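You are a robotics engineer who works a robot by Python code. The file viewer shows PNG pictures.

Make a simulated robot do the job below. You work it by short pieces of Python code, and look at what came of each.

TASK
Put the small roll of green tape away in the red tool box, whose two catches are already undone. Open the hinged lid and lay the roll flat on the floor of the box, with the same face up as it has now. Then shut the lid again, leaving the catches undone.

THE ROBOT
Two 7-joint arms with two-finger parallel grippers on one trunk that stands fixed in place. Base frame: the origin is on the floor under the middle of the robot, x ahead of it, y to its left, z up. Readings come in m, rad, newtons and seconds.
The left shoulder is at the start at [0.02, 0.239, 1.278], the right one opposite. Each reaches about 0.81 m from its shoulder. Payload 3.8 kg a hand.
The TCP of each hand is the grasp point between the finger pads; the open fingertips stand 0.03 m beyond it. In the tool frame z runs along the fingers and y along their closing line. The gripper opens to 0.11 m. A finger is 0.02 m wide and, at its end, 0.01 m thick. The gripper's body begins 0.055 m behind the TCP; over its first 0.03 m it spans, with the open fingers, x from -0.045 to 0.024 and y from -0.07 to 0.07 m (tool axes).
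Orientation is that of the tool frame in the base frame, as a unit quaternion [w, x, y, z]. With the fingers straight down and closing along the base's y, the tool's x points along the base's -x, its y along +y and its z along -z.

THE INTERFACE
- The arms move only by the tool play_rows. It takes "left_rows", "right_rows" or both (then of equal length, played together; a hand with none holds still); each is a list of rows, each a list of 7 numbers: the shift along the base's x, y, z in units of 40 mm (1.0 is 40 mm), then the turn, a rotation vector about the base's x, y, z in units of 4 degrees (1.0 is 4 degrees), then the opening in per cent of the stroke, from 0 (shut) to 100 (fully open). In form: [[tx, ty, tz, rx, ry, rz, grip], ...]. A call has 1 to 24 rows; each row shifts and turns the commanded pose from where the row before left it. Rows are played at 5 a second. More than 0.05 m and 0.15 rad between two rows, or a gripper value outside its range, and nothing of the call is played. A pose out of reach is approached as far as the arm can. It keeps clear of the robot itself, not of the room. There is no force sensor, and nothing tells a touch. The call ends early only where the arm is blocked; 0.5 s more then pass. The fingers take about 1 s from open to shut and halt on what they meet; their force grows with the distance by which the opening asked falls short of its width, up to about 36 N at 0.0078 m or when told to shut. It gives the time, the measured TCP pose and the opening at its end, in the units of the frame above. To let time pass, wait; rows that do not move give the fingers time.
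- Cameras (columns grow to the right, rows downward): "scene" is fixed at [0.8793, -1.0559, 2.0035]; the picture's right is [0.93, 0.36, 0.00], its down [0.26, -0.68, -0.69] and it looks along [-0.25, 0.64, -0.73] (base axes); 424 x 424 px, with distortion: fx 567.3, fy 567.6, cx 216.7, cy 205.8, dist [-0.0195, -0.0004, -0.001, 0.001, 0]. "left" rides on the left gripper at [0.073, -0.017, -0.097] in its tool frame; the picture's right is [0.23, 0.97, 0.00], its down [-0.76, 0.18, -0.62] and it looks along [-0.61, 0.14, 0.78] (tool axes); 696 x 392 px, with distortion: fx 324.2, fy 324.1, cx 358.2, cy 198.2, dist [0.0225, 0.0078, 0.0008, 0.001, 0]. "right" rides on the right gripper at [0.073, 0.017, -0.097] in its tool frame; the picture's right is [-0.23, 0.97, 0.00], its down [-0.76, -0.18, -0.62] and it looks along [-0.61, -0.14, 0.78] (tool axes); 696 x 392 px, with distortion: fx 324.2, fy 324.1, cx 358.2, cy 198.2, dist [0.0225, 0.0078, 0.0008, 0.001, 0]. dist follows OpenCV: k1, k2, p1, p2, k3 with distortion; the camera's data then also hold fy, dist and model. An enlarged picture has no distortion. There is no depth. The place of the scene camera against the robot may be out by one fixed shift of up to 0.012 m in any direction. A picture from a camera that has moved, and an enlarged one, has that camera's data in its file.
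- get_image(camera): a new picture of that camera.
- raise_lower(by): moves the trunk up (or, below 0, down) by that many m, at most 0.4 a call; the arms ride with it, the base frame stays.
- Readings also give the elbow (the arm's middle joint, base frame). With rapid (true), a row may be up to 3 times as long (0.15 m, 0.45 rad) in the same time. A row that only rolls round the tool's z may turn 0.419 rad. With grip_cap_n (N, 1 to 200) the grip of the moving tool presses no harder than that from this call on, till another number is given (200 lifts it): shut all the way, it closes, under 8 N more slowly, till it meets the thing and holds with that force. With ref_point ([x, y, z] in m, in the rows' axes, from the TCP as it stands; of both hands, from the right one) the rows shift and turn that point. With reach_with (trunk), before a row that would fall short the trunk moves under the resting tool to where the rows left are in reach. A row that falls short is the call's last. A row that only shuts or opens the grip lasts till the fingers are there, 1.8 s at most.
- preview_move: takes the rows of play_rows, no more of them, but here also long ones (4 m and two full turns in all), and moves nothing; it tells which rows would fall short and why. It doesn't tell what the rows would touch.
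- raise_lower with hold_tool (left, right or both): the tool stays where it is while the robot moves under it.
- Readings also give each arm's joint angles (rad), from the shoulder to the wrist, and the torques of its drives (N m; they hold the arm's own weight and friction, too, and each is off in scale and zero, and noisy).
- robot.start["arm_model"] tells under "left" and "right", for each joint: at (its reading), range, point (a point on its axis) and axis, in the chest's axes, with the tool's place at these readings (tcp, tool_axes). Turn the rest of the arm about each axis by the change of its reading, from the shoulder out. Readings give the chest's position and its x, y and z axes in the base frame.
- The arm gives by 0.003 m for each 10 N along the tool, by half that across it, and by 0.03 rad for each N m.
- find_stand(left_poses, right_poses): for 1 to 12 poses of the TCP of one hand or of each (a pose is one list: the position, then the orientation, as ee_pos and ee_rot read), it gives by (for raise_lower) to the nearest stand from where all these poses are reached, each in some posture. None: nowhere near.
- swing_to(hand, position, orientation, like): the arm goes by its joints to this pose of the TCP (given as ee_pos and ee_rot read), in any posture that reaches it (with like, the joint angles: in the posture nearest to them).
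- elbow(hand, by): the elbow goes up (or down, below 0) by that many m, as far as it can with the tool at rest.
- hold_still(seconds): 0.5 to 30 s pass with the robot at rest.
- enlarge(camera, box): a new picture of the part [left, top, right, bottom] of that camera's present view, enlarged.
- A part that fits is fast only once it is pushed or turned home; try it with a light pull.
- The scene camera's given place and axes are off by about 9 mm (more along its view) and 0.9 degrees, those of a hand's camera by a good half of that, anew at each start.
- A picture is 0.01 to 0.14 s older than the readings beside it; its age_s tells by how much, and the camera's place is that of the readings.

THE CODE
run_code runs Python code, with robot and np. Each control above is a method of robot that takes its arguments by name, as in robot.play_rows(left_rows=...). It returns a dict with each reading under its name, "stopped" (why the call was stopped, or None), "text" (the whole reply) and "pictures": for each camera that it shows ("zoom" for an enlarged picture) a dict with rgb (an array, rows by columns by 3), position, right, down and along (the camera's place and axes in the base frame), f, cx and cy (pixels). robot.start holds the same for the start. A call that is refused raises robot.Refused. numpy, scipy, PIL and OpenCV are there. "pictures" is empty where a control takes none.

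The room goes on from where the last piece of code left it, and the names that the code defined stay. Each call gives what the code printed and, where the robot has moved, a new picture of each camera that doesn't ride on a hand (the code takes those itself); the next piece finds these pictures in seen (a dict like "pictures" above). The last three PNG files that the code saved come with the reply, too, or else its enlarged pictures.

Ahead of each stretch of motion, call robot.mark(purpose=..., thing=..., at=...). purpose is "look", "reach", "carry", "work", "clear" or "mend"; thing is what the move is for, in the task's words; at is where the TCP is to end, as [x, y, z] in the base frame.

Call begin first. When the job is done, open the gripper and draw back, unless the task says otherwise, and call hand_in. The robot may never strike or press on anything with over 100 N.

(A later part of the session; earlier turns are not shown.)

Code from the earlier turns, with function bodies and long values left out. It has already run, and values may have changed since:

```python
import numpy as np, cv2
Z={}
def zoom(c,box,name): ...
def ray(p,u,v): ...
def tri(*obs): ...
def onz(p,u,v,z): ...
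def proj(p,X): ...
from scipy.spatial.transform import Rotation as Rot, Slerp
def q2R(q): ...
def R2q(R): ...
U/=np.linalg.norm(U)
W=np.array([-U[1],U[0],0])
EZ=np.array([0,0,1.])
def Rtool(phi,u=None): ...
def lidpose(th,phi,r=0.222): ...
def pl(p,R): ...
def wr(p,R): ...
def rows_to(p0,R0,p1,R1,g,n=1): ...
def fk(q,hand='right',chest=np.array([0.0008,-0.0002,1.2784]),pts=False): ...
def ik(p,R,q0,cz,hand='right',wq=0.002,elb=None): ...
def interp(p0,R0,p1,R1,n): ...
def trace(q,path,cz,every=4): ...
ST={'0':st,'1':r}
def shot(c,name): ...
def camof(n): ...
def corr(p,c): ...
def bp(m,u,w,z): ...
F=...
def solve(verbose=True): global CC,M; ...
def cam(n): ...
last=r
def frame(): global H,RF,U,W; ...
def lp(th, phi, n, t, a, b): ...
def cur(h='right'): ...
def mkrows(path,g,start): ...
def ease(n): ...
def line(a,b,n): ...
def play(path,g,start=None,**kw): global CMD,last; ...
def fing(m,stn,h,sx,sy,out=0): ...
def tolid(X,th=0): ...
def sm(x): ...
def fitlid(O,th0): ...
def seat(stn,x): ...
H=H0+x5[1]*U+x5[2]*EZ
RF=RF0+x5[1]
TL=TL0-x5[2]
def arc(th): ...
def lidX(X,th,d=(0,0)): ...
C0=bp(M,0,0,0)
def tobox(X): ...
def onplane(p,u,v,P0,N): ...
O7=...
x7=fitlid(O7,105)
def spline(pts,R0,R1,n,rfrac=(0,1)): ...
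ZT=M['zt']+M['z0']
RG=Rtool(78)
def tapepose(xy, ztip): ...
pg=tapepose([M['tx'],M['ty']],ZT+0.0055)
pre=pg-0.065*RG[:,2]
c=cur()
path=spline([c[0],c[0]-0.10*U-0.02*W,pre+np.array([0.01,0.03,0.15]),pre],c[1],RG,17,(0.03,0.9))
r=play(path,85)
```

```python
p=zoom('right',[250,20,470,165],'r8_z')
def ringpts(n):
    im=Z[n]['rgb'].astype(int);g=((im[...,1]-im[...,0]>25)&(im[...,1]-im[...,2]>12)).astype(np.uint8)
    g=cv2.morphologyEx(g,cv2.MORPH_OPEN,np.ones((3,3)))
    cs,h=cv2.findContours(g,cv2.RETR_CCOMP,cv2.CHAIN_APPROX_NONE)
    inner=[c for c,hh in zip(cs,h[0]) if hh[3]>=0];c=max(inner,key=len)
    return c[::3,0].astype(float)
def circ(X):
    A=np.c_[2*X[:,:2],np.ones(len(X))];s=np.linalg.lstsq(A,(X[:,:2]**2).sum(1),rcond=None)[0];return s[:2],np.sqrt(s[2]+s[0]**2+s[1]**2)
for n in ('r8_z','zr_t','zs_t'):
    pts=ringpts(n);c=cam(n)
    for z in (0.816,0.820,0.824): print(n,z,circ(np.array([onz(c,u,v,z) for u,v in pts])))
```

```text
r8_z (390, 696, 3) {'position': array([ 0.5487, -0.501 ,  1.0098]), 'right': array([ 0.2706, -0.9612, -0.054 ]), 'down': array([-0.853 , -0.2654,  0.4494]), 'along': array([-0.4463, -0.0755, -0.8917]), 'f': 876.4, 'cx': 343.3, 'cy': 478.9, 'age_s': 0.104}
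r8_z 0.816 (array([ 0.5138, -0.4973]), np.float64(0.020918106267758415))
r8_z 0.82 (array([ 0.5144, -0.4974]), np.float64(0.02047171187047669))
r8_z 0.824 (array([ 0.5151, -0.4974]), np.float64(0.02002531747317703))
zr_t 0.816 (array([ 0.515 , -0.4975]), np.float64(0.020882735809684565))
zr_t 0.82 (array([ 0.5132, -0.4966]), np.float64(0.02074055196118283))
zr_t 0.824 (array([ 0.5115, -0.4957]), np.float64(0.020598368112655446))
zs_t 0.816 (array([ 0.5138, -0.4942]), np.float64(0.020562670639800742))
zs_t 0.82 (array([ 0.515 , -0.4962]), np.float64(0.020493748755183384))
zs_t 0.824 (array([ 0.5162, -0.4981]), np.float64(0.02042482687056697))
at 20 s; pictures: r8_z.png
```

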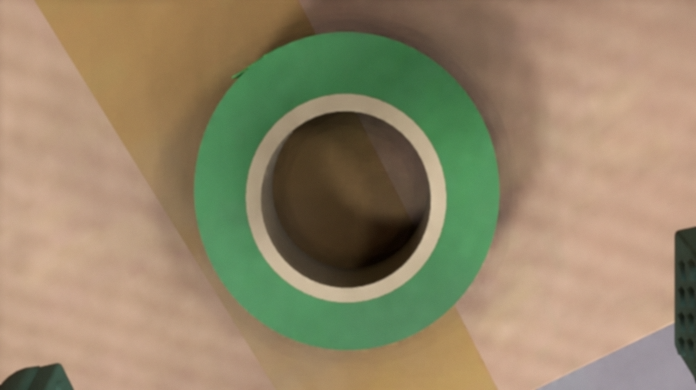

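```python
rr=robot.get_image(camera='right');print([k for k in rr.keys()]);print(rr.get('right_ee_pos'),rr.get('time'))
pg=tapepose([0.5143,-0.497],ZT+0.006)
path=line(cur(),(pg,RG),6)
r=play(path,[85,85,83,80,78,76]);ST['9']=r
p,R=cur();print('tip',p+0.03*R[:,2],'pad line at z .813',p+R[:,2]*(0.813-p[2])/R[2,2])
zoom('scene',[125,310,195,380],'s9');shot('right','r9')
```

```text
['stopped', 'text', 'taken', 'pictures']
None None
stopped None t 21.2 pos [ 0.5119 -0.5001  0.8368] err [ 0.0018 -0.0008  0.001 ] [-0.46  0.04 -0.03] w 0.0837
 q [1.138, 1.1, -1.225, 1.211, -1.656, 1.269, -0.428] tau [13.68, 5.04, 6.89, 0.73, -0.01, -0.3, -0.01] elbow [0.1799, -0.511, 1.0615] chest [0.0015, 0.0002, 1.123]
tip [ 0.5174 -0.4974  0.8074] pad line at z .813 [ 0.5163 -0.4979  0.813 ]
s9 (424, 424, 3) {'position': array([ 0.8793, -1.0559,  2.0035]), 'right': array([0.934 , 0.3573, 0.    ]), 'down': array([ 0.2598, -0.6793, -0.6863]), 'along': array([-0.2452,  0.641 , -0.7273]), 'f': 3413.6, 'cx': 554.3, 'cy': -627.5, 'age_s': 0.129}
at 21 s; pictures: scene, s9.png, r9.png
```

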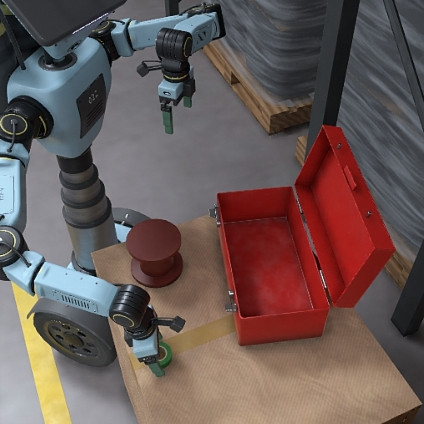

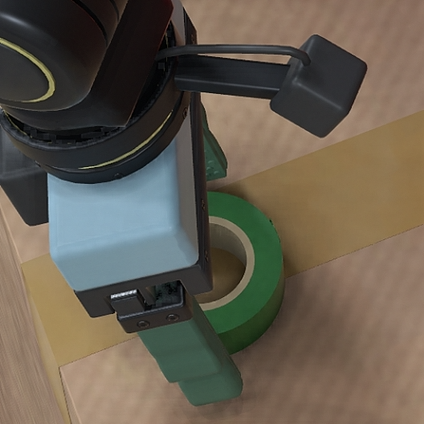

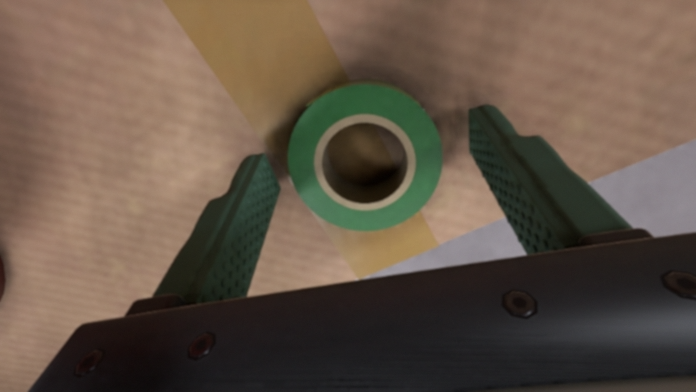

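```python
r=play([cur()],[0],grip_cap_n=18);ST['10']=r
zoom('right',[250,60,490,250],'r10_z')
pts=ringpts('r10_z');c=cam('r10_z')
cc_,rad=circ(np.array([onz(c,u,v,0.8195) for u,v in pts]));print(cc_,rad)
p,R=cur();Tg=R.T@(np.r_[cc_,ZT]-p);RGRASP=R.copy();print('roll bottom centre in tool',Tg)
```

```text
stopped None t 22.6 pos [ 0.5115 -0.4978  0.8371] err [-0.0004  0.0023  0.0003] [0. 0. 0.] w 0.0613
 q [1.138, 1.1, -1.223, 1.216, -1.658, 1.269, -0.424] tau [13.92, 4.68, 6.97, 0.35, 0.11, -0.17, -0.06] elbow [0.1779, -0.5129, 1.0592] chest [0.0014, 0.0002, 1.123]
r10_z (390, 696, 3) {'position': array([ 0.5641, -0.4876,  0.949 ]), 'right': array([ 0.2687, -0.9624, -0.0403]), 'down': array([-0.8552, -0.2576,  0.4497]), 'along': array([-0.4432, -0.0864, -0.8923]), 'f': 666.2, 'cx': 324.2, 'cy': 283.1, 'age_s': 0.122}
[ 0.4976 -0.4783] 0.000536801217301036
roll bottom centre in tool [-0.0102 -0.024   0.0351]
at 23 s; pictures: scene, r10_z.png
```

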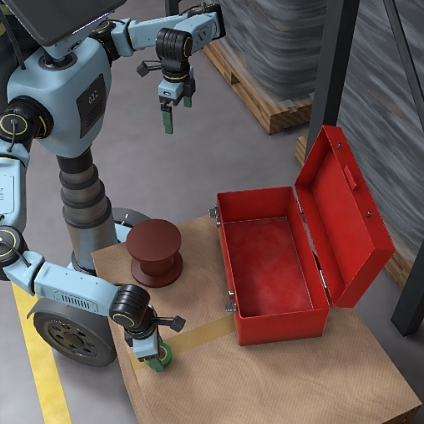

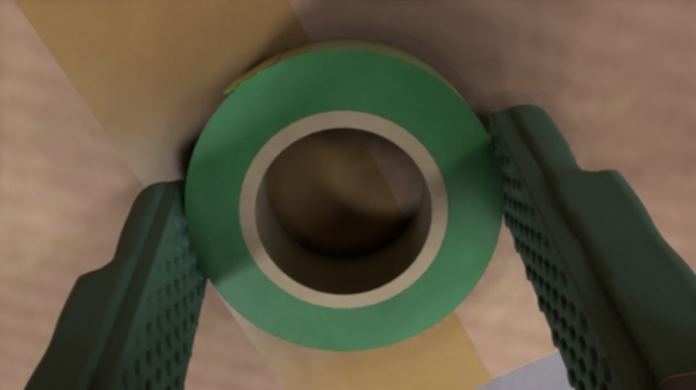

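```python
p,R=cur();Tg=R.T@(np.array([0.5143,-0.497,ZT])-p);print(Tg)
def boxpt(u,w,z): X=C0+u*U+w*W;X[2]=z;return X
def holdat(X): return X-RGRASP@Tg
ZF=0.8048
end=holdat(boxpt(-0.003,0.075,ZF+0.025))
c=cur()
def bezpath(pts,n,R): return spline(pts,R,R,n)
ctrl=[c[0],c[0]+[0,0,0.17],holdat(boxpt(-0.2,-0.1,1.04)),holdat(boxpt(-0.03,0.06,1.09)),end+[0,0,0.17]-0.005*U,end]
path=bezpath(ctrl,22,RGRASP)
q=np.array(last['right_joint angles'])
for p,R in path:
    q,e,PP=ik(p,R,q,1.123)
    print(tobox(p+R@Tg).round(3),'block',tobox(p+R@[-0.045,0,-0.055]).round(3),'cam',tobox(p+R@[0.095,0.017,-0.097]).round(3),q.round(2),round(e,4))
print(robot.preview_move(right_rows=mkrows(path,0,c))['text'])
```

```text
[-0.0047  0.0004  0.0365]
[-0.293 -0.201  0.817] block [-0.352 -0.201  0.899] cam [-0.223 -0.217  0.968] [ 1.16  1.11 -1.22  1.24 -1.66  1.31 -0.41] 0.0
[-0.292 -0.2    0.838] block [-0.35  -0.199  0.919] cam [-0.221 -0.215  0.989] [ 1.2   1.12 -1.21  1.26 -1.66  1.35 -0.4 ] 0.0
[-0.288 -0.196  0.861] block [-0.346 -0.195  0.943] cam [-0.218 -0.211  1.013] [ 1.24  1.12 -1.2   1.28 -1.66  1.41 -0.37] 0.0
[-0.282 -0.189  0.887] block [-0.34  -0.188  0.968] cam [-0.211 -0.205  1.038] [ 1.29  1.12 -1.19  1.31 -1.66  1.47 -0.34] 0.0
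[-0.272 -0.179  0.913] block [-0.33  -0.178  0.994] cam [-0.201 -0.194  1.064] [ 1.34  1.1  -1.18  1.33 -1.67  1.53 -0.3 ] 0.0
[-0.258 -0.164  0.937] block [-0.316 -0.163  1.019] cam [-0.187 -0.18   1.089] [ 1.39  1.06 -1.17  1.34 -1.67  1.58 -0.25] 0.0
[-0.24  -0.147  0.96 ] block [-0.299 -0.146  1.042] cam [-0.17  -0.162  1.111] [ 1.44  1.02 -1.17  1.35 -1.67  1.63 -0.19] 0.0
[-0.22  -0.126  0.981] block [-0.278 -0.125  1.062] cam [-0.15  -0.142  1.132] [ 1.48  0.96 -1.17  1.35 -1.68  1.68 -0.13] 0.0
[-0.197 -0.104  0.998] block [-0.255 -0.103  1.079] cam [-0.127 -0.119  1.149] [ 1.52  0.89 -1.17  1.34 -1.68  1.71 -0.07] 0.0
[-0.173 -0.079  1.011] block [-0.231 -0.078  1.092] cam [-0.102 -0.095  1.162] [ 1.55  0.81 -1.17  1.31 -1.69  1.73 -0.02] 0.0
[-0.147 -0.054  1.02 ] block [-0.205 -0.053  1.102] cam [-0.076 -0.07   1.172] [ 1.58  0.72 -1.18  1.27 -1.7   1.74  0.03] 0.0
[-0.12  -0.028  1.025] block [-0.178 -0.027  1.107] cam [-0.05  -0.044  1.176] [ 1.6   0.63 -1.19  1.22 -1.71  1.74  0.07] 0.0
[-0.093 -0.003  1.025] block [-0.151 -0.002  1.106] cam [-0.023 -0.019  1.176] [ 1.61  0.54 -1.21  1.16 -1.73  1.73  0.1 ] 0.0
[-0.067  0.021  1.016] block [-0.125  0.022  1.098] cam [0.003 0.006 1.167] [ 1.61  0.45 -1.22  1.09 -1.75  1.71  0.12] 0.0
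[-0.045  0.042  1.   ] block [-0.103  0.043  1.081] cam [0.026 0.026 1.151] [ 1.59  0.37 -1.24  1.02 -1.77  1.67  0.13] 0.0
[-0.027  0.057  0.975] block [-0.086  0.058  1.056] cam [0.043 0.041 1.126] [ 1.56  0.31 -1.26  0.97 -1.79  1.62  0.13] 0.0
[-0.016  0.066  0.947] block [-0.075  0.067  1.028] cam [0.054 0.051 1.098] [ 1.52  0.27 -1.27  0.93 -1.81  1.57  0.13] 0.0
[-0.01   0.071  0.918] block [-0.068  0.072  0.999] cam [0.06  0.055 1.069] [ 1.48  0.25 -1.29  0.91 -1.83  1.52  0.13] 0.0
[-0.007  0.074  0.891] block [-0.065  0.074  0.973] cam [0.064 0.058 1.042] [ 1.44  0.23 -1.3   0.89 -1.85  1.47  0.12] 0.0
[-0.005  0.075  0.867] block [-0.063  0.076  0.949] cam [0.066 0.059 1.019] [ 1.41  0.22 -1.31  0.86 -1.86  1.43  0.12] 0.0
[-0.004  0.075  0.847] block [-0.062  0.076  0.928] cam [0.067 0.059 0.998] [ 1.38  0.21 -1.32  0.84 -1.87  1.39  0.1 ] 0.0
[-0.003  0.075  0.83 ] block [-0.061  0.076  0.911] cam [0.067 0.059 0.981] [ 1.36  0.2  -1.33  0.82 -1.88  1.36  0.09] 0.0
every row is in reach
at 23 s; pictures: scene
```

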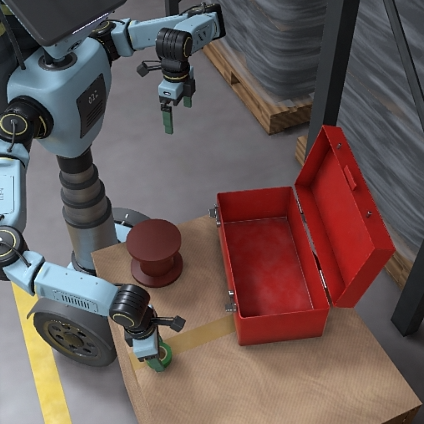

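```python
ctrl=[c[0],c[0]+[0,0,0.16],holdat(boxpt(-0.2,-0.1,1.0)),holdat(boxpt(-0.03,0.06,1.04)),end+[0,0,0.15]-0.005*U,end]
path=bezpath(ctrl,20,RGRASP)
print([tuple(tobox(p+R@Tg).round(3)[[0,2]]) for p,R in path[5:15]])
robot.mark(purpose='carry',thing='small roll of green tape',at=list(map(float,holdat(boxpt(-0.003,0.075,ZF)))))
r=play(path,0);ST['11']=r
p,R=cur();print('roll bottom',tobox(p+R@Tg))
shot('right','r11');zoom('right',[250,60,490,250],'r11_z');zoom('scene',[205,150,345,290],'s11')
```

```text
[(np.float64(-0.246), np.float64(0.935)), (np.float64(-0.225), np.float64(0.954)), (np.float64(-0.201), np.float64(0.969)), (np.float64(-0.176), np.float64(0.98)), (np.float64(-0.149), np.float64(0.988)), (np.float64(-0.122), np.float64(0.992)), (np.float64(-0.094), np.float64(0.992)), (np.float64(-0.068), np.float64(0.986)), (np.float64(-0.044), np.float64(0.971)), (np.float64(-0.025), np.float64(0.949))]
stopped None t 27.1 pos [ 0.6338 -0.1138  0.8668] err [-0.0003  0.0016  0.0004] [-0.  0. -0.] w 0.0613
 q [1.368, 0.204, -1.353, 0.824, -1.864, 1.356, 0.103] tau [21.06, -0.16, 5.13, 1.53, -0.14, -0.17, 0.04] elbow [0.3364, -0.2758, 1.0631] chest [0.0002, 0.0013, 1.1212]
roll bottom [-0.0025  0.0766  0.8302]
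r11_z (390, 696, 3) {'position': array([ 0.6866, -0.1042,  0.9784]), 'right': array([ 0.27  , -0.9619, -0.041 ]), 'down': array([-0.8551, -0.2592,  0.449 ]), 'along': array([-0.4425, -0.0862, -0.8926]), 'f': 666.2, 'cx': 324.2, 'cy': 283.1, 'age_s': 0.108}
s11 (424, 424, 3) {'position': array([ 0.8793, -1.0559,  2.0035]), 'right': array([0.934 , 0.3573, 0.    ]), 'down': array([ 0.2598, -0.6793, -0.6863]), 'along': array([-0.2452,  0.641 , -0.7273]), 'f': 1715.9, 'cx': 35.3, 'cy': 168.8, 'age_s': 0.116}
at 27 s; pictures: scene, r11.png, r11_z.png, s11.png
```

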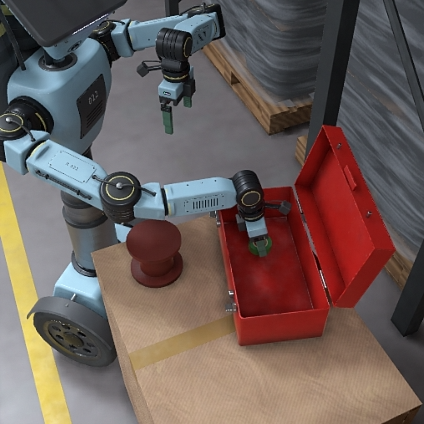

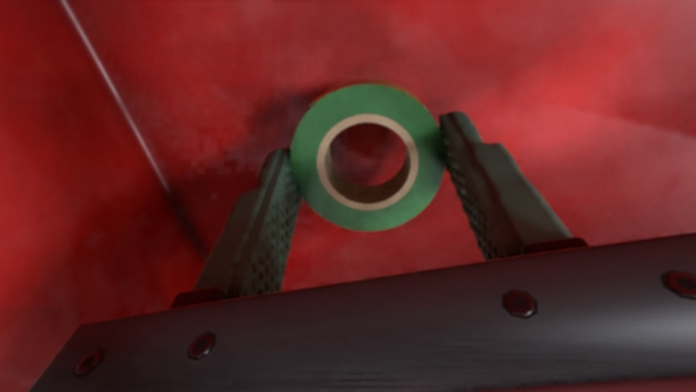

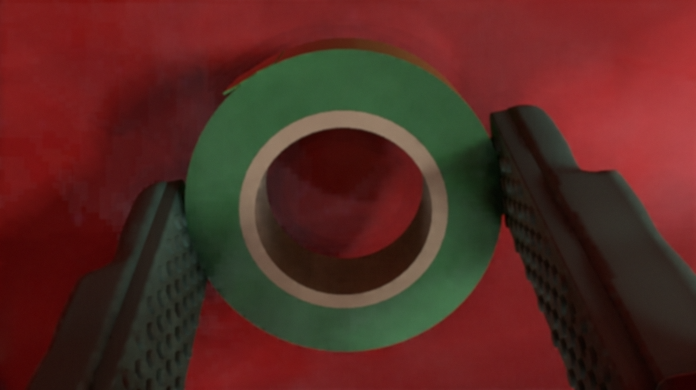

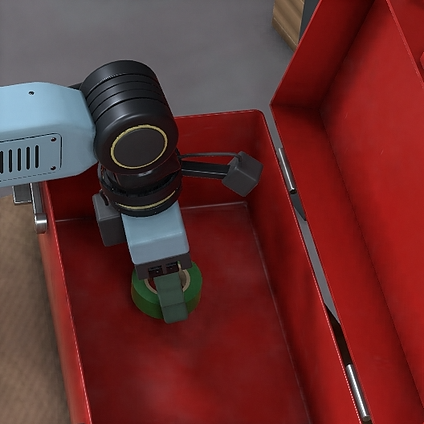

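```python
for wall in (0.192,0.195):
    print([tobox(onplane(cam('r11'),*uv,C0+wall*W,W)) for uv in [(63,2),(168,192)]])
c=cur();dz=0.8032-(c[0]+c[1]@Tg)[2]
path=line(c,(c[0]+dz*EZ,c[1]),4)
r=play(path,0);ST['12']=r
p,R=cur();print('roll bottom',tobox(p+R@Tg))
zoom('right',[250,60,490,250],'r12_z');zoom('scene',[230,215,290,275],'s12')
a=cv2.cvtColor(Z['r11_z']['rgb'],cv2.COLOR_RGB2GRAY).astype(np.float32);b=cv2.cvtColor(Z['r12_z']['rgb'],cv2.COLOR_RGB2GRAY).astype(np.float32)
print(cv2.phaseCorrelate(a[90:330,220:470],b[90:330,220:470]))
```

```text
[array([0.0844, 0.192 , 0.8105]), array([-0.0077,  0.192 ,  0.8099])]
[array([0.0855, 0.195 , 0.8067]), array([-0.0089,  0.195 ,  0.8061])]
stopped None t 28.3 pos [ 0.6338 -0.1158  0.8406] err [ 0.     -0.002   0.0008] [ 0.03 -0.11 -0.  ] w 0.0613
 q [1.332, 0.192, -1.363, 0.789, -1.874, 1.311, 0.086] tau [19.78, -0.96, 4.92, 0.83, 0.04, -0.05, -0.08] elbow [0.3329, -0.2712, 1.0508] chest [0.0, 0.0012, 1.1212]
roll bottom [-0.0034  0.0748  0.804 ]
r12_z (390, 696, 3) {'position': array([ 0.6863, -0.106 ,  0.9528]), 'right': array([ 0.2692, -0.9622, -0.0413]), 'down': array([-0.8542, -0.2584,  0.4511]), 'along': array([-0.4447, -0.0861, -0.8915]), 'f': 666.2, 'cx': 324.2, 'cy': 283.1, 'age_s': 0.109}
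s12 (424, 424, 3) {'position': array([ 0.8793, -1.0559,  2.0035]), 'right': array([0.934 , 0.3573, 0.    ]), 'down': array([ 0.2598, -0.6793, -0.6863]), 'along': array([-0.2452,  0.641 , -0.7273]), 'f': 4008.6, 'cx': -94.1, 'cy': -65.1, 'age_s': 0.117}
((-0.004356191865227288, -0.08156312767791007), 0.9884266397476197)
at 28 s; pictures: scene, r12_z.png, s12.png
```

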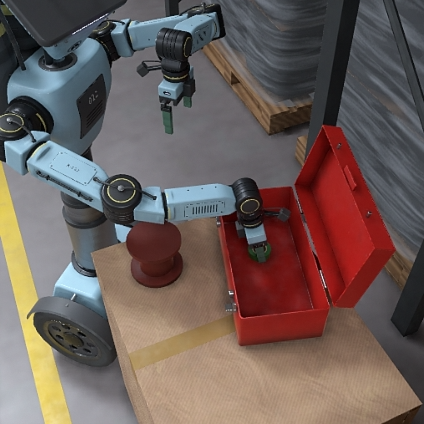

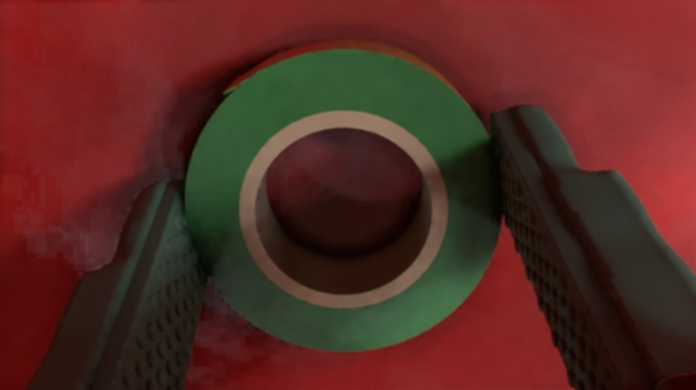

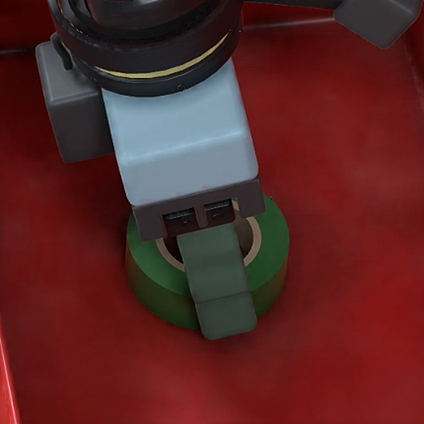

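```python
q=np.array(last['right_joint angles'])
for j4 in (0.035,0.1,0.2,0.3,0.4):
    q2=q.copy();q2[3]=j4;_,_,PP=fk(q2,pts=True);print(j4,np.linalg.norm(PP[5]-PP[1]))
H=H+0.0004*U+0.0006*EZ;RF+=0.0004;TL-=0.0006
THO=105.12
def lp2(th,phi,n,t,a,b,yaw=0):
    T=np.radians(th);N=-np.cos(T)*U+np.sin(T)*EZ;Tt=np.sin(T)*U+np.cos(T)*EZ
    X=H+(RF+n)*N+(TL+t)*Tt;R=Rot.from_rotvec(np.radians(yaw)*EZ).as_matrix()@Rtool(phi)
    return X-(0.03-a)*R[:,2]-b*R[:,0],R
SH=np.array(last['chest position'])+[0.02,-0.2388,0]
for yaw in (0,-2,-3,-4):
  for ph in (0,3):
    g=lp2(THO,ph,0.0101,0,0.0065,-0.0035,yaw);print(yaw,ph,g[0],np.linalg.norm(wr(*g)-SH))
g=lp2(THO,2,0.0101,0,0.0065,-0.0035,-3)
pre=(g[0]-0.022*g[1][:,2]+0.004*EZ,g[1])
c=cur()
tip=lambda a:a[0]+0.03*a[1][:,2]
t0=tip(c);t1=tip(pre)
tp=spline([t0,t0+[0,0,0.14]-0.01*U,boxpt(-0.01,0.03,1.08),t1-0.11*U+0.005*EZ,t1],c[1],pre[1],19,(0.14,0.93))
path=[(p-0.03*R[:,2],R) for p,R in tp]
for p,R in path:
    q,e,PP=ik(p,R,q,1.121)
    print(tobox(p+R@[0,0,.03]).round(3),'block',tobox(p+R@[-0.045,0,-0.055]).round(3),'cam',tobox(p+R@[0.095,0.017,-0.097]).round(3),q.round(2),np.linalg.norm(wr(p,R)-SH).round(3))
print(robot.preview_move(right_rows=mkrows(path+[g],80,c))['text'])
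```

```text
0.035 0.6209252645534667
0.1 0.6221678819038425
0.2 0.6227982657562676
0.3 0.6218744193007207
0.4 0.6193986625855643
0 0 [ 0.8064 -0.1075  1.1412] 0.6212187348654027
0 3 [ 0.8066 -0.1074  1.1425] 0.6221100268432264
-2 0 [ 0.8061 -0.1068  1.1412] 0.6182244732806295
-2 3 [ 0.8063 -0.1067  1.1425] 0.619126754799365
-3 0 [ 0.8059 -0.1064  1.1412] 0.6168457972172695
-3 3 [ 0.8061 -0.1063  1.1425] 0.6177531636328333
-4 0 [ 0.8057 -0.1061  1.1412] 0.6155473787699975
-4 3 [ 0.8059 -0.106   1.1425] 0.6164595485481977
[-0.001  0.075  0.824] block [-0.063  0.076  0.898] cam [0.066 0.059 0.968] [ 1.35  0.21 -1.36  0.82 -1.87  1.34  0.1 ] 0.593
[-0.002  0.074  0.841] block [-0.064  0.075  0.915] cam [0.065 0.059 0.985] [ 1.37  0.22 -1.35  0.85 -1.86  1.37  0.11] 0.59
[-0.003  0.073  0.86 ] block [-0.065  0.074  0.934] cam [0.064 0.057 1.004] [ 1.4   0.23 -1.34  0.87 -1.85  1.4   0.12] 0.588
[-0.004  0.071  0.882] block [-0.068  0.072  0.953] cam [0.058 0.055 1.028] [ 1.42  0.28 -1.33  0.95 -1.85  1.41  0.15] 0.579
[-0.004  0.068  0.905] block [-0.075  0.069  0.971] cam [0.043 0.053 1.057] [ 1.42  0.36 -1.31  1.1  -1.87  1.37  0.22] 0.56
[-0.004  0.064  0.931] block [-0.081  0.066  0.989] cam [0.028 0.049 1.086] [ 1.43  0.43 -1.28  1.22 -1.9   1.32  0.27] 0.543
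[-0.003  0.059  0.957] block [-0.085  0.061  1.007] cam [0.013 0.044 1.115] [ 1.43  0.49 -1.25  1.32 -1.93  1.27  0.31] 0.527
[-0.     0.053  0.984] block [-0.087  0.056  1.025] cam [-0.001  0.039  1.143] [ 1.43  0.54 -1.22  1.39 -1.96  1.21  0.34] 0.514
[0.004 0.047 1.012] block [-0.087  0.049  1.042] cam [-0.015  0.032  1.169] [ 1.43  0.58 -1.19  1.45 -2.    1.14  0.36] 0.505
[0.011 0.039 1.038] block [-0.083  0.042  1.059] cam [-0.025  0.025  1.193] [ 1.43  0.61 -1.16  1.47 -2.03  1.07  0.37] 0.5
[0.02  0.032 1.064] block [-0.076  0.035  1.074] cam [-0.033  0.018  1.214] [ 1.42  0.62 -1.13  1.48 -2.07  0.99  0.37] 0.499
[0.033 0.024 1.088] block [-0.064  0.027  1.088] cam [-0.036  0.011  1.231] [ 1.42  0.62 -1.1   1.46 -2.11  0.9   0.37] 0.503
[0.049 0.017 1.108] block [-0.047  0.02   1.098] cam [-0.034  0.004  1.244] [ 1.41  0.6  -1.08  1.41 -2.15  0.8   0.37] 0.512
[0.068 0.011 1.124] block [-0.026  0.015  1.104] cam [-0.028 -0.001  1.251] [ 1.4   0.56 -1.06  1.34 -2.19  0.69  0.35] 0.524
[0.088 0.006 1.135] block [-0.004  0.01   1.107] cam [-0.019 -0.005  1.252] [ 1.39  0.51 -1.05  1.25 -2.23  0.57  0.34] 0.539
[0.109 0.003 1.142] block [0.02  0.008 1.106] cam [-0.008 -0.008  1.25 ] [ 1.38  0.45 -1.04  1.14 -2.25  0.45  0.31] 0.554
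[0.128 0.002 1.145] block [0.041 0.006 1.103] cam [ 0.003 -0.009  1.244] [ 1.39  0.38 -1.05  1.03 -2.25  0.33  0.27] 0.57
[0.144 0.001 1.146] block [0.058 0.005 1.104] cam [ 0.02  -0.01   1.245] [ 1.43  0.33 -1.1   0.9  -2.11  0.28  0.16] 0.585
[0.157 0.001 1.146] block [0.071 0.005 1.104] cam [ 0.033 -0.01   1.245] [ 1.46  0.27 -1.12  0.78 -1.93  0.25 -0.02] 0.597
every row is in reach
at 28 s; pictures: scene
```

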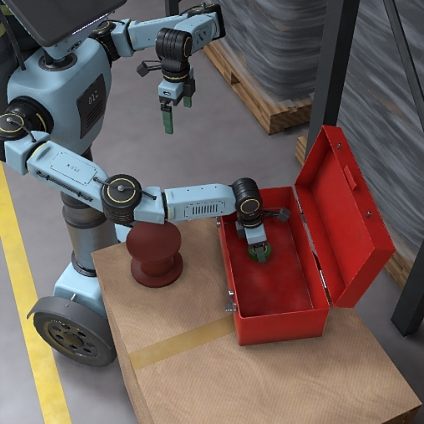

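```python
robot.mark(purpose='clear',thing='small roll of green tape',at=list(map(float,path[4][0])))
r=play([cur()],[80])
robot.mark(purpose='reach',thing='lid of the red tool box',at=list(map(float,g[0])))
r=play(path,80);ST['13']=r
shot('right','r13');zoom('scene',[205,110,405,350],'s13');zoom('right',[220,50,540,230],'r13_z')
```

```text
stopped None t 28.8 pos [ 0.6333 -0.1156  0.8403] err [-0.0005  0.0002 -0.0003] [0.08 0.14 0.01] w 0.0883
 q [1.33, 0.19, -1.363, 0.785, -1.874, 1.309, 0.084] tau [20.7, -0.25, 5.04, 1.3, -0.09, -0.27, 0.04] elbow [0.3343, -0.2696, 1.047] chest [0.0, 0.0012, 1.1212]
stopped None t 33.1 pos [ 0.7867 -0.1173  1.1463] err [ 0.0005 -0.0014 -0.0005] [ 0.13 -0.39  0.11] w 0.0883
 q [1.487, 0.279, -1.196, 0.77, -1.881, 0.211, -0.003] tau [21.44, 0.28, 5.49, 1.66, 0.0, -1.15, -0.03] elbow [0.3375, -0.3016, 1.1072] chest [0.0002, -0.0006, 1.1211]
s13 (424, 424, 3) {'position': array([ 0.8793, -1.0559,  2.0035]), 'right': array([0.934 , 0.3573, 0.    ]), 'down': array([ 0.2598, -0.6793, -0.6863]), 'along': array([-0.2452,  0.641 , -0.7273]), 'f': 1000.1, 'cx': 55.9, 'cy': 168.9, 'age_s': 0.12}
r13_z (390, 696, 3) {'position': array([ 0.7077, -0.1739,  1.2224]), 'right': array([ 0.4156, -0.8807, -0.2273]), 'down': array([-0.6587, -0.1192, -0.7428]), 'along': array([ 0.6272,  0.4585, -0.6297]), 'f': 703.7, 'cx': 302.0, 'cy': 320.4, 'age_s': 0.112}
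at 33 s; pictures: scene, r13.png, s13.png, r13_z.png
```

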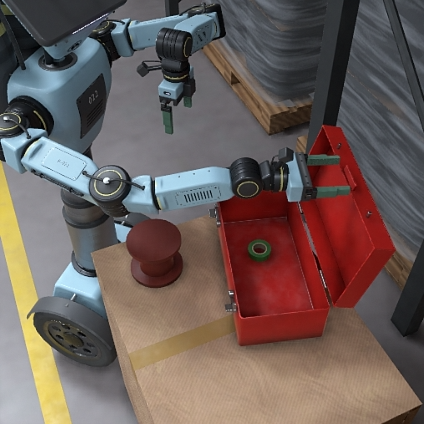

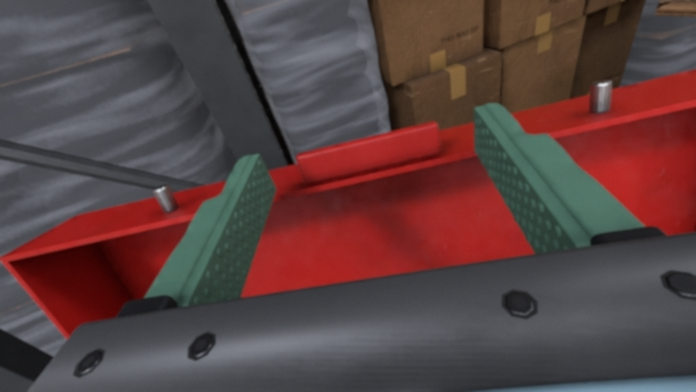

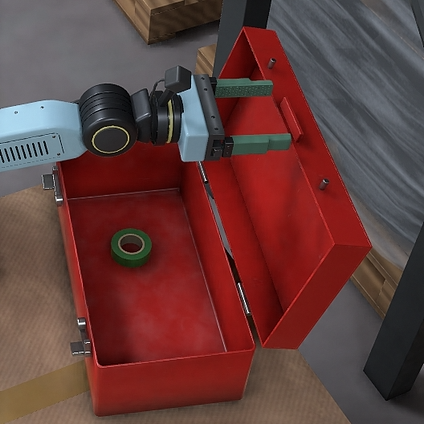

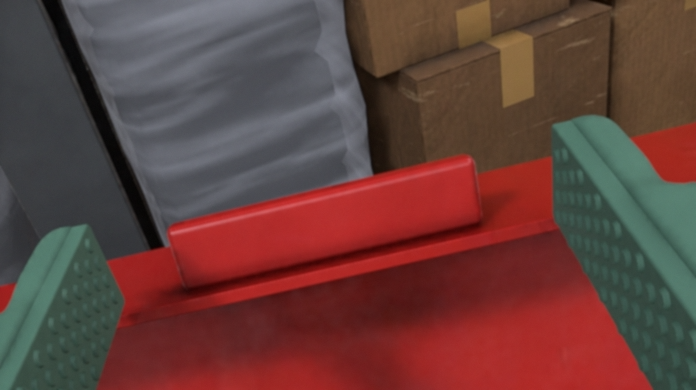

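```python
F['lbif']=lambda m:bp(m,-m['D']/2,m['lw'],-m['lz']-m['lt']);F['lbin']=lambda m:bp(m,-m['D']/2,-m['lw'],-m['lz']-m['lt'])
for f in ('lof','lon','lbf','lbn','lbif','lbin'): print(f,proj(cam('r13_z'),lidX(F[f](M),THO)))
for f in ('pf','pn','B_'): print(f,proj(cam('r13'),lidX(F[f](M),THO)))
zoom('scene',[295,145,375,225],'s13_g')
for f in ('lof','lon','lbf','lbn','pn'): print(f,proj(cam('s13_g'),lidX(F[f](M),THO)))
for sx in (1,-1):
  for sy in (1,-1): print(sx,sy,proj(cam('s13_g'),fing(M,'13','right',sx,sy)),tolid(fing(M,'13','right',sx,sy),THO))
zoom('scene',[235,225,285,275],'s13_t')
```

```text
lof [164.449  223.1984]
lon [466.5199 151.3226]
lbf [160.7181 228.9534]
lbn [471.1457 155.303 ]
lbif [181.1908 290.5483]
lbin [480.6817 222.3026]
pf [157.8847 187.1126]
pn [601.4485  81.2633]
B_ [ -5.2599 256.4116]
s13_g (424, 424, 3) {'position': array([ 0.8793, -1.0559,  2.0035]), 'right': array([0.934 , 0.3573, 0.    ]), 'down': array([ 0.2598, -0.6793, -0.6863]), 'along': array([-0.2452,  0.641 , -0.7273]), 'f': 3003.3, 'cx': -414.8, 'cy': 321.8, 'age_s': 0.12}
lof [281.0806 106.4923]
lon [329.0999 217.8411]
lbf [271.5138 105.3258]
lbn [319.2181 216.7435]
pn [396.2169 357.0757]
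1 1 [290.7412 217.2006] [ 22.2755 -22.3053 -45.0353]
1 -1 [240.4657  72.0317] [ 23.3677 -17.9529  43.8455]
-1 1 [281.3858 251.3737] [  3.2326 -17.7234 -45.0257]
-1 -1 [232.1003 106.1699] [  4.3247 -13.371   43.8552]
s13_t (424, 424, 3) {'position': array([ 0.8793, -1.0559,  2.0035]), 'right': array([0.934 , 0.3573, 0.    ]), 'down': array([ 0.2598, -0.6793, -0.6863]), 'along': array([-0.2452,  0.641 , -0.7273]), 'f': 4806.4, 'cx': -155.0, 'cy': -162.5, 'age_s': 0.12}
at 33 s; pictures: s13_g.png, s13_t.png
```

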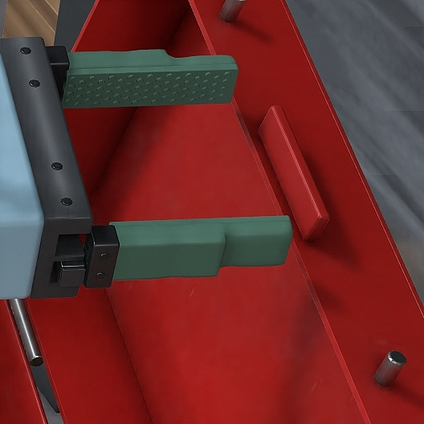

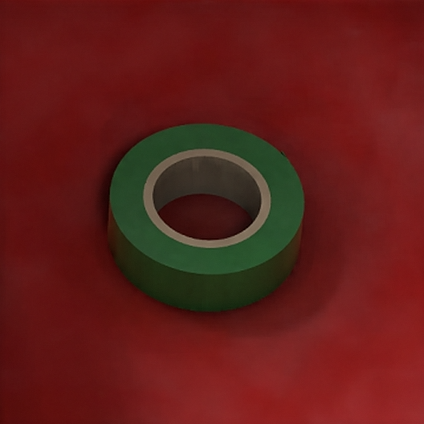

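```python
g=lp2(THO,2,0.0101,0,0.0068,-0.0035,-3)
path=line(cur(),g,4)
r=play(path,[80,78,76,74]);ST['14']=r
for sx in (1,-1):
  for sy in (1,-1): print(sx,sy,tolid(fing(M,'14','right',sx,sy),THO))
tt=[tolid(fing(M,'14','right',-1,sy),THO) for sy in (1,-1)]
if min(t[1] for t in tt)>2.5 and max(t[0] for t in tt)<8:
    r=play([cur()],[0],grip_cap_n=16);ST['14']=r
    for sx in (1,-1):
      for sy in (1,-1): print(sx,sy,tolid(fing(M,'14','right',sx,sy),THO))
zoom('scene',[295,145,375,225],'s14_g');zoom('right',[220,70,540,250],'r14_z')
```

```text
stopped None t 34.5 pos [ 0.8082 -0.1035  1.1413] err [ 0.0019  0.0027 -0.0008] [ 0.18  0.12 -0.21] w 0.0815
 q [1.497, 0.089, -0.983, 0.435, -1.422, 0.262, -0.698] tau [22.89, -0.71, 2.93, 3.24, 0.06, -0.91, 0.0] elbow [0.3452, -0.2417, 1.1152] chest [0.0003, -0.0004, 1.1211]
1 1 [ 23.6936   3.7075 -40.022 ]
1 -1 [25.1831  8.073  42.0425]
-1 1 [  4.6176   8.1483 -39.912 ]
-1 -1 [ 6.1071 12.5138 42.1525]
stopped None t 35.5 pos [ 0.8075 -0.105   1.1411] err [-0.0007 -0.0015 -0.0002] [ 0.02 -0.08 -0.02] w 0.0703
 q [1.496, 0.091, -0.988, 0.438, -1.426, 0.258, -0.691] tau [21.66, -1.46, 3.14, 3.99, 0.28, -0.45, -0.08] elbow [0.3452, -0.2417, 1.1152] chest [0.0006, -0.0008, 1.1211]
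1 1 [ 23.2991   2.7339 -35.4172]
1 -1 [24.5693  6.5312 35.4638]
-1 1 [  4.2292   7.2011 -35.3148]
-1 -1 [ 5.4994 10.9984 35.5662]
s14_g (424, 424, 3) {'position': array([ 0.8793, -1.0559,  2.0035]), 'right': array([0.934 , 0.3573, 0.    ]), 'down': array([ 0.2598, -0.6793, -0.6863]), 'along': array([-0.2452,  0.641 , -0.7273]), 'f': 3003.3, 'cx': -414.8, 'cy': 321.8, 'age_s': 0.104}
r14_z (390, 696, 3) {'position': array([ 0.7277, -0.1605,  1.2187]), 'right': array([ 0.4118, -0.8818, -0.2302]), 'down': array([-0.6636, -0.117 , -0.7389]), 'along': array([ 0.6245,  0.457 , -0.6334]), 'f': 703.0, 'cx': 302.0, 'cy': 277.2, 'age_s': 0.097}
at 36 s; pictures: scene, s14_g.png, r14_z.png
```

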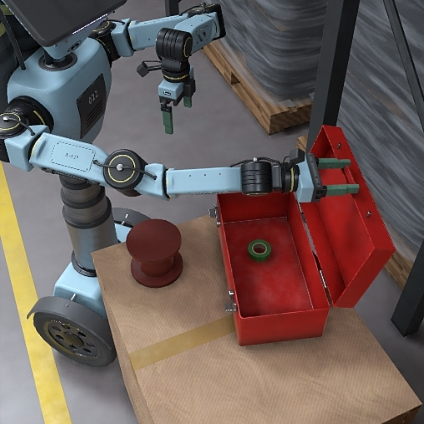

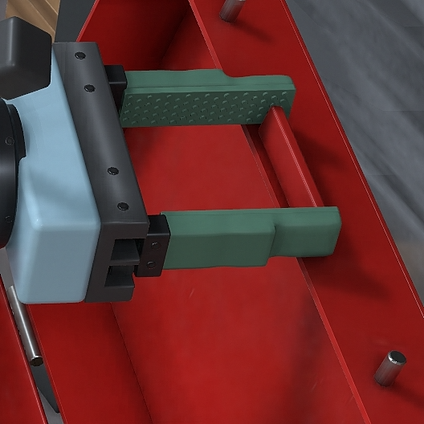

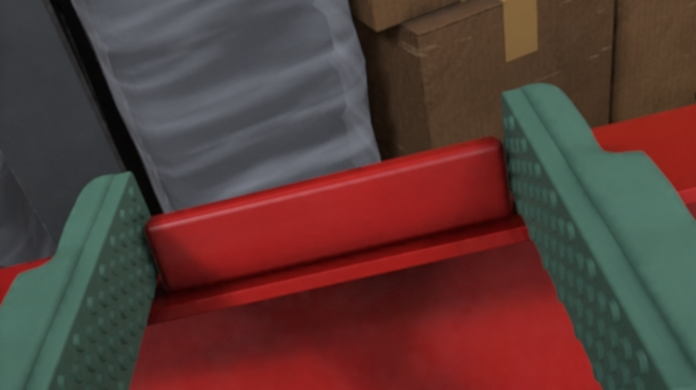

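```python
p,R=cur();X=lidX(H-(RF+0.0101)*U+TL*EZ,THO);d=R.T@(X-p);A2,B2=0.03-d[2],d[0];print(A2,B2)
def arc2(th):
    phi=2+18*sm((THO-th)/70);yaw=-3*(1-sm((THO-th)/30));ps=np.radians(phi-th)
    need=0.0010+max(A2*np.cos(ps)-(0.01+B2)*np.sin(ps),A2*np.cos(ps)+(0.01-B2)*np.sin(ps))
    n=max(0.0101,need)
    if th<57: n=max(n,0.001+np.hypot(A2,0.01+B2)-0.0005)
    return lp2(th,phi,n,0,A2,B2,yaw)
ths=THO+(10-THO)*ease(22)
path=[arc2(t) for t in ths]
print(arc2(THO)[0]-p)
for t,(p,R) in zip(ths,path): print(round(t,1),[tolid(p+R@[sx*.01,0,.03],t)[:2].round(1) for sx in (1,-1)])
print(robot.preview_move(right_rows=mkrows(path,0,cur()))['text'])
```

```text
0.008474237867563565 -0.002619509155125008
[ 0.0003 -0.0005  0.    ]
102.7 [array([24.1,  6. ]), array([4.4, 9.7])]
99.7 [array([23.7,  6.8]), array([3.9, 9.3])]
96.2 [array([23.2,  7.7]), array([3.2, 8.9])]
92.3 [array([22.5,  8.7]), array([2.5, 8.3])]
88.1 [array([21.7,  9.9]), array([1.8, 7.6])]
83.5 [array([20.6, 11. ]), array([1. , 6.7])]
78.6 [array([19.9, 12.2]), array([1. , 5.6])]
73.5 [array([19. , 13.2]), array([1. , 4.4])]
68.3 [array([17.7, 14. ]), array([1., 3.])]
63.0 [array([16.1, 14.7]), array([1. , 1.6])]
57.6 [array([14.4, 15.1]), array([1. , 0.2])]
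52.2 [array([12.4, 15.2]), array([ 1. , -1.2])]
46.8 [array([10.4, 15.1]), array([ 1. , -2.5])]
41.6 [array([ 8.6, 14.9]), array([ 1.1, -3.7])]
36.5 [array([ 7.2, 14.5]), array([ 1.5, -4.7])]
31.7 [array([ 6. , 14.1]), array([ 1.9, -5.5])]
27.1 [array([ 4.9, 13.6]), array([ 2.4, -6.3])]
22.8 [array([ 3.9, 13. ]), array([ 2.9, -7. ])]
18.9 [array([ 3. , 12.5]), array([ 3.4, -7.5])]
15.4 [array([ 2.3, 11.9]), array([ 3.9, -8. ])]
12.4 [array([ 1.7, 11.4]), array([ 4.3, -8.4])]
10.0 [array([ 1.2, 11. ]), array([ 4.7, -8.7])]
every row is in reach
at 36 s; pictures: scene
```

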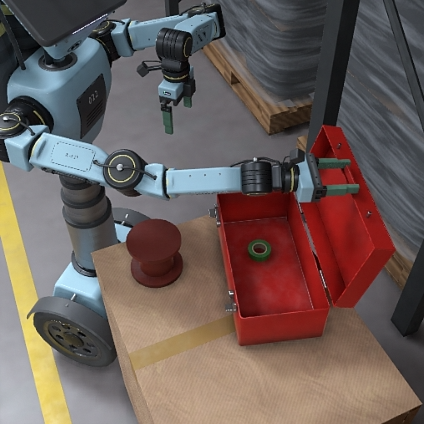

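```python
def arc2(th):
    phi=2+20*sm((THO-th)/28);yaw=-3*(1-sm((THO-th)/22));ps=np.radians(phi-th)
    a=A2-0.0015*sm((THO-th)/33)
    need=0.0010+a*np.cos(ps)-(0.01+B2)*np.sin(ps)
    return lp2(th,phi,max(0.0101,need),0,a,B2,yaw)
ths=THO+(72-THO)*ease(10)
path=[arc2(t) for t in ths]
print([round(np.linalg.norm(wr(*a)-SH),3) for a in path])
pv=robot.preview_move(right_rows=mkrows(path,0,cur()))['text'];print(pv)
assert 'every row' in pv
robot.mark(purpose='work',thing='lid of the red tool box',at=list(map(float,arc(0)[0])))
r=play(path,0);ST['15']=r
zoom('scene',[215,200,385,355],'s15_end');zoom('right',[220,70,540,250],'r15_z');shot('right','r15')
for f in ('A','A_','C','C_','fA','fC'): print(f,proj(cam('s15_end'),lidX(F[f](M),72) if f[0]!='f' else F[f](M)))
for f in ('lof','lon','lbf','lbn'): print(f,proj(cam('r15_z'),lidX(F[f](M),72)))
for f in ('pf','pn'): print(f,proj(cam('r15'),lidX(F[f](M),72)))
```

```text
[np.float64(0.612), np.float64(0.603), np.float64(0.594), np.float64(0.585), np.float64(0.577), np.float64(0.57), np.float64(0.561), np.float64(0.55), np.float64(0.54), np.float64(0.533)]
every row is in reach
stopped None t 38.0 pos [ 0.6978 -0.1654  1.1501] err [-0.0001  0.0014 -0.0006] [-0.16  0.25 -0.33] w 0.0697
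 q [1.696, 0.632, -1.452, 1.283, -1.791, 0.621, 0.279] tau [24.4, -0.72, 11.33, 0.84, -0.29, -1.99, -0.25] elbow [0.2958, -0.4064, 1.1612] chest [0.0016, 0.0002, 1.1195]
s15_end (424, 424, 3) {'position': array([ 0.8793, -1.0559,  2.0035]), 'right': array([0.934 , 0.3573, 0.    ]), 'down': array([ 0.2598, -0.6793, -0.6863]), 'along': array([-0.2452,  0.641 , -0.7273]), 'f': 1411.0, 'cx': 4.2, 'cy': 33.0, 'age_s': 0.123}
r15_z (390, 696, 3) {'position': array([ 0.6507, -0.2105,  1.2564]), 'right': array([ 0.3916, -0.8956, -0.2108]), 'down': array([-0.8441, -0.2585, -0.4697]), 'along': array([ 0.3662,  0.362 , -0.8573]), 'f': 703.0, 'cx': 302.0, 'cy': 277.2, 'age_s': 0.115}
A [310.1883 137.6247]
A_ [251.0163 155.4137]
C [345.1823 270.0953]
C_ [292.7074 285.1147]
fA [ 59.8305 382.9701]
fC [265.8427 358.7536]
lof [151.522  225.0811]
lon [510.1803 152.5543]
lbf [153.906  247.5571]
lbn [515.632  176.1073]
pf [130.0455 196.952 ]
pn [671.3355  84.4303]
at 38 s; pictures: scene, s15_end.png, r15_z.png, r15.png
```

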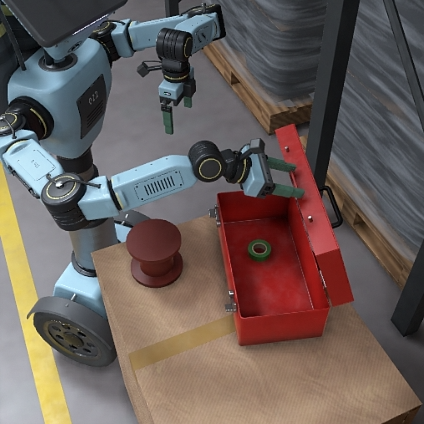

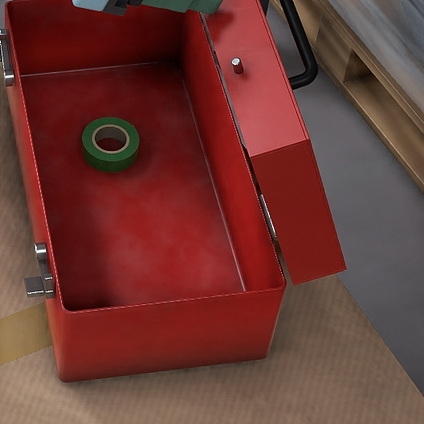

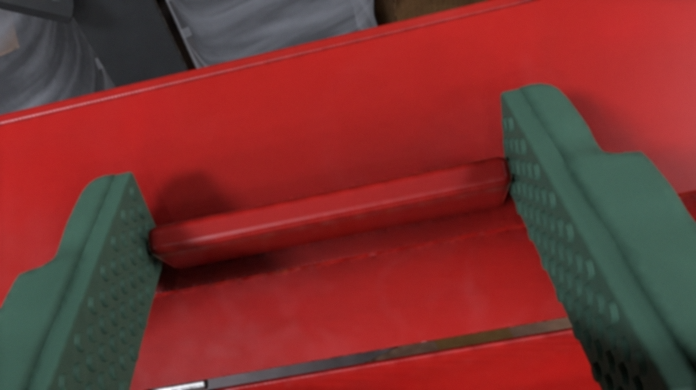

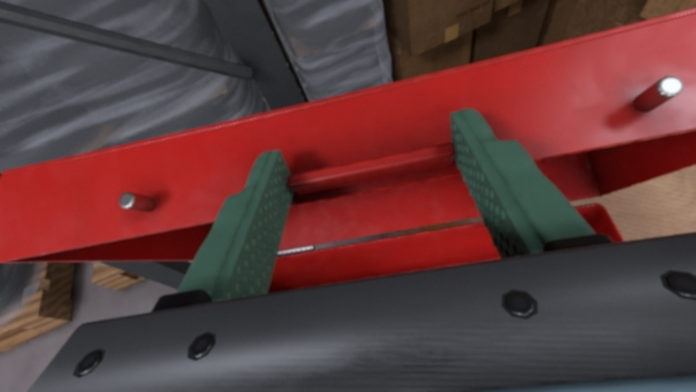

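```python
O15=[('A','s15_end',309,138,1.5),('A_','s15_end',249,156,1.5),('C','s15_end',347,269,1.5),('C_','s15_end',294,284,1.5),
('lof','r15_z',148,230,4),('lon','r15_z',508,156,4),('lbf','r15_z',150,253,4),('lbn','r15_z',513,180,4),('pf','r15',127,202,1.5),('pn','r15',670,87,2)]
x15=fitlid(O15,72);seat('15',x15)
for sx in (1,-1):
  for sy in (1,-1): print(sx,sy,tolid(fing(M,'15','right',sx,sy),x15[0]))
```

```text
[71.3428  0.0012 -0.0007  0.0007] [-0.2 -0.9  0.5 -0.7 -0.4 -0.3  0.  -0.1  0.   0.1 -0.1  0.6  0.1  0.1
 -0.   0.5  0.7 -1.8  0.3  0.   0.1 -0.1  0.1]
n 0 a 1.3 b -11.1
n 0.005 a 4.6 b -7.3
n 0.01 a 7.8 b -3.5
n 0.015 a 11.1 b 0.3
1 1 [ 15.6644  15.3761 -34.1239]
1 -1 [15.5165 15.7524 36.2689]
-1 1 [  0.8718   2.5385 -34.0864]
-1 -1 [ 0.724   2.9147 36.3065]
at 38 s; pictures: none, as the robot has not moved
```

```python
def arc3(th):
    phi=16+6*sm(th/71.3);ps=phi-th;s=np.sin(np.radians(ps))
    n=0.0006+0.010*(s+np.sqrt(s*s+0.08**2))
    tau=np.interp(ps,[-49.3,-23,0,16],[-0.0027,0.0003,0.0015,0.0015])
    return lp2(th,phi,n,-tau,0.0008,-0.0098)
print(arc3(71.34)[0]-cur()[0])
s=np.linspace(0,1,20)[1:];e=0.2*s+0.8*(3*s*s-2*s**3)
ths=71.34+(-0.15-71.34)*e
path=[arc3(t) for t in ths]
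pv=robot.preview_move(right_rows=mkrows(path,0,cur()))['text'];print(pv,ths.round(1))
assert 'every row' in pv
r=play(path,0,grip_cap_n=26);ST['16']=r
zoom('scene',[220,270,350,360],'s16_end');zoom('right',[220,70,540,250],'r16_z');shot('right','r16')
for f in ('A','A_','C','C_','fA','fC'): print(f,proj(cam('s16_end'),F[f](M)))
for f in ('lof','lon','lbf','lbn'): print(f,proj(cam('r16_z'),F[f](M)))
for f in ('pf','pn'): print(f,proj(cam('r16'),F[f](M)))
```

```text
[ 0.0005 -0.0011 -0.0003]
every row is in reach [70.1 68.1 65.3 61.8 57.8 53.3 48.5 43.4 38.2 33.  27.7 22.7 17.9 13.4
  9.4  5.9  3.1  1.1 -0.2]
stopped None t 42.1 pos [ 0.5569 -0.2433  0.9486] err [0.0001 0.0005 0.0005] [-0.22 -0.43  0.3 ] w 0.0697
 q [0.915, 1.105, -1.133, 1.918, -2.73, 0.333, 0.878] tau [14.08, 7.24, 9.52, 1.19, -0.35, -0.44, -0.08] elbow [0.1602, -0.5163, 1.0273] chest [0.0002, 0.0003, 1.1191]
s16_end (424, 424, 3) {'position': array([ 0.8793, -1.0559,  2.0035]), 'right': array([0.934 , 0.3573, 0.    ]), 'down': array([ 0.2598, -0.6793, -0.6863]), 'along': array([-0.2452,  0.641 , -0.7273]), 'f': 1846.0, 'cx': -10.7, 'cy': -144.0, 'age_s': 0.109}
r16_z (390, 696, 3) {'position': array([ 0.5007, -0.294 ,  1.0461]), 'right': array([ 0.4151, -0.8844, -0.213 ]), 'down': array([-0.7912, -0.2354, -0.5644]), 'along': array([ 0.449 ,  0.4028, -0.7976]), 'f': 703.0, 'cx': 302.0, 'cy': 277.2, 'age_s': 0.101}
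A [ 66.4351 182.738 ]
A_ [ 64.3209 222.7903]
C [370.7324 148.9086]
C_ [360.2788 189.3127]
fA [ 62.0809 313.8631]
fC [331.605  282.1808]
lof [156.6824 275.4715]
lon [506.4889 210.4663]
lbf [165.0591 288.4691]
lbn [506.0528 226.0837]
pf [124.6051 217.8732]
pn [674.9797 112.6889]
at 42 s; pictures: scene, s16_end.png, r16_z.png, r16.png
```

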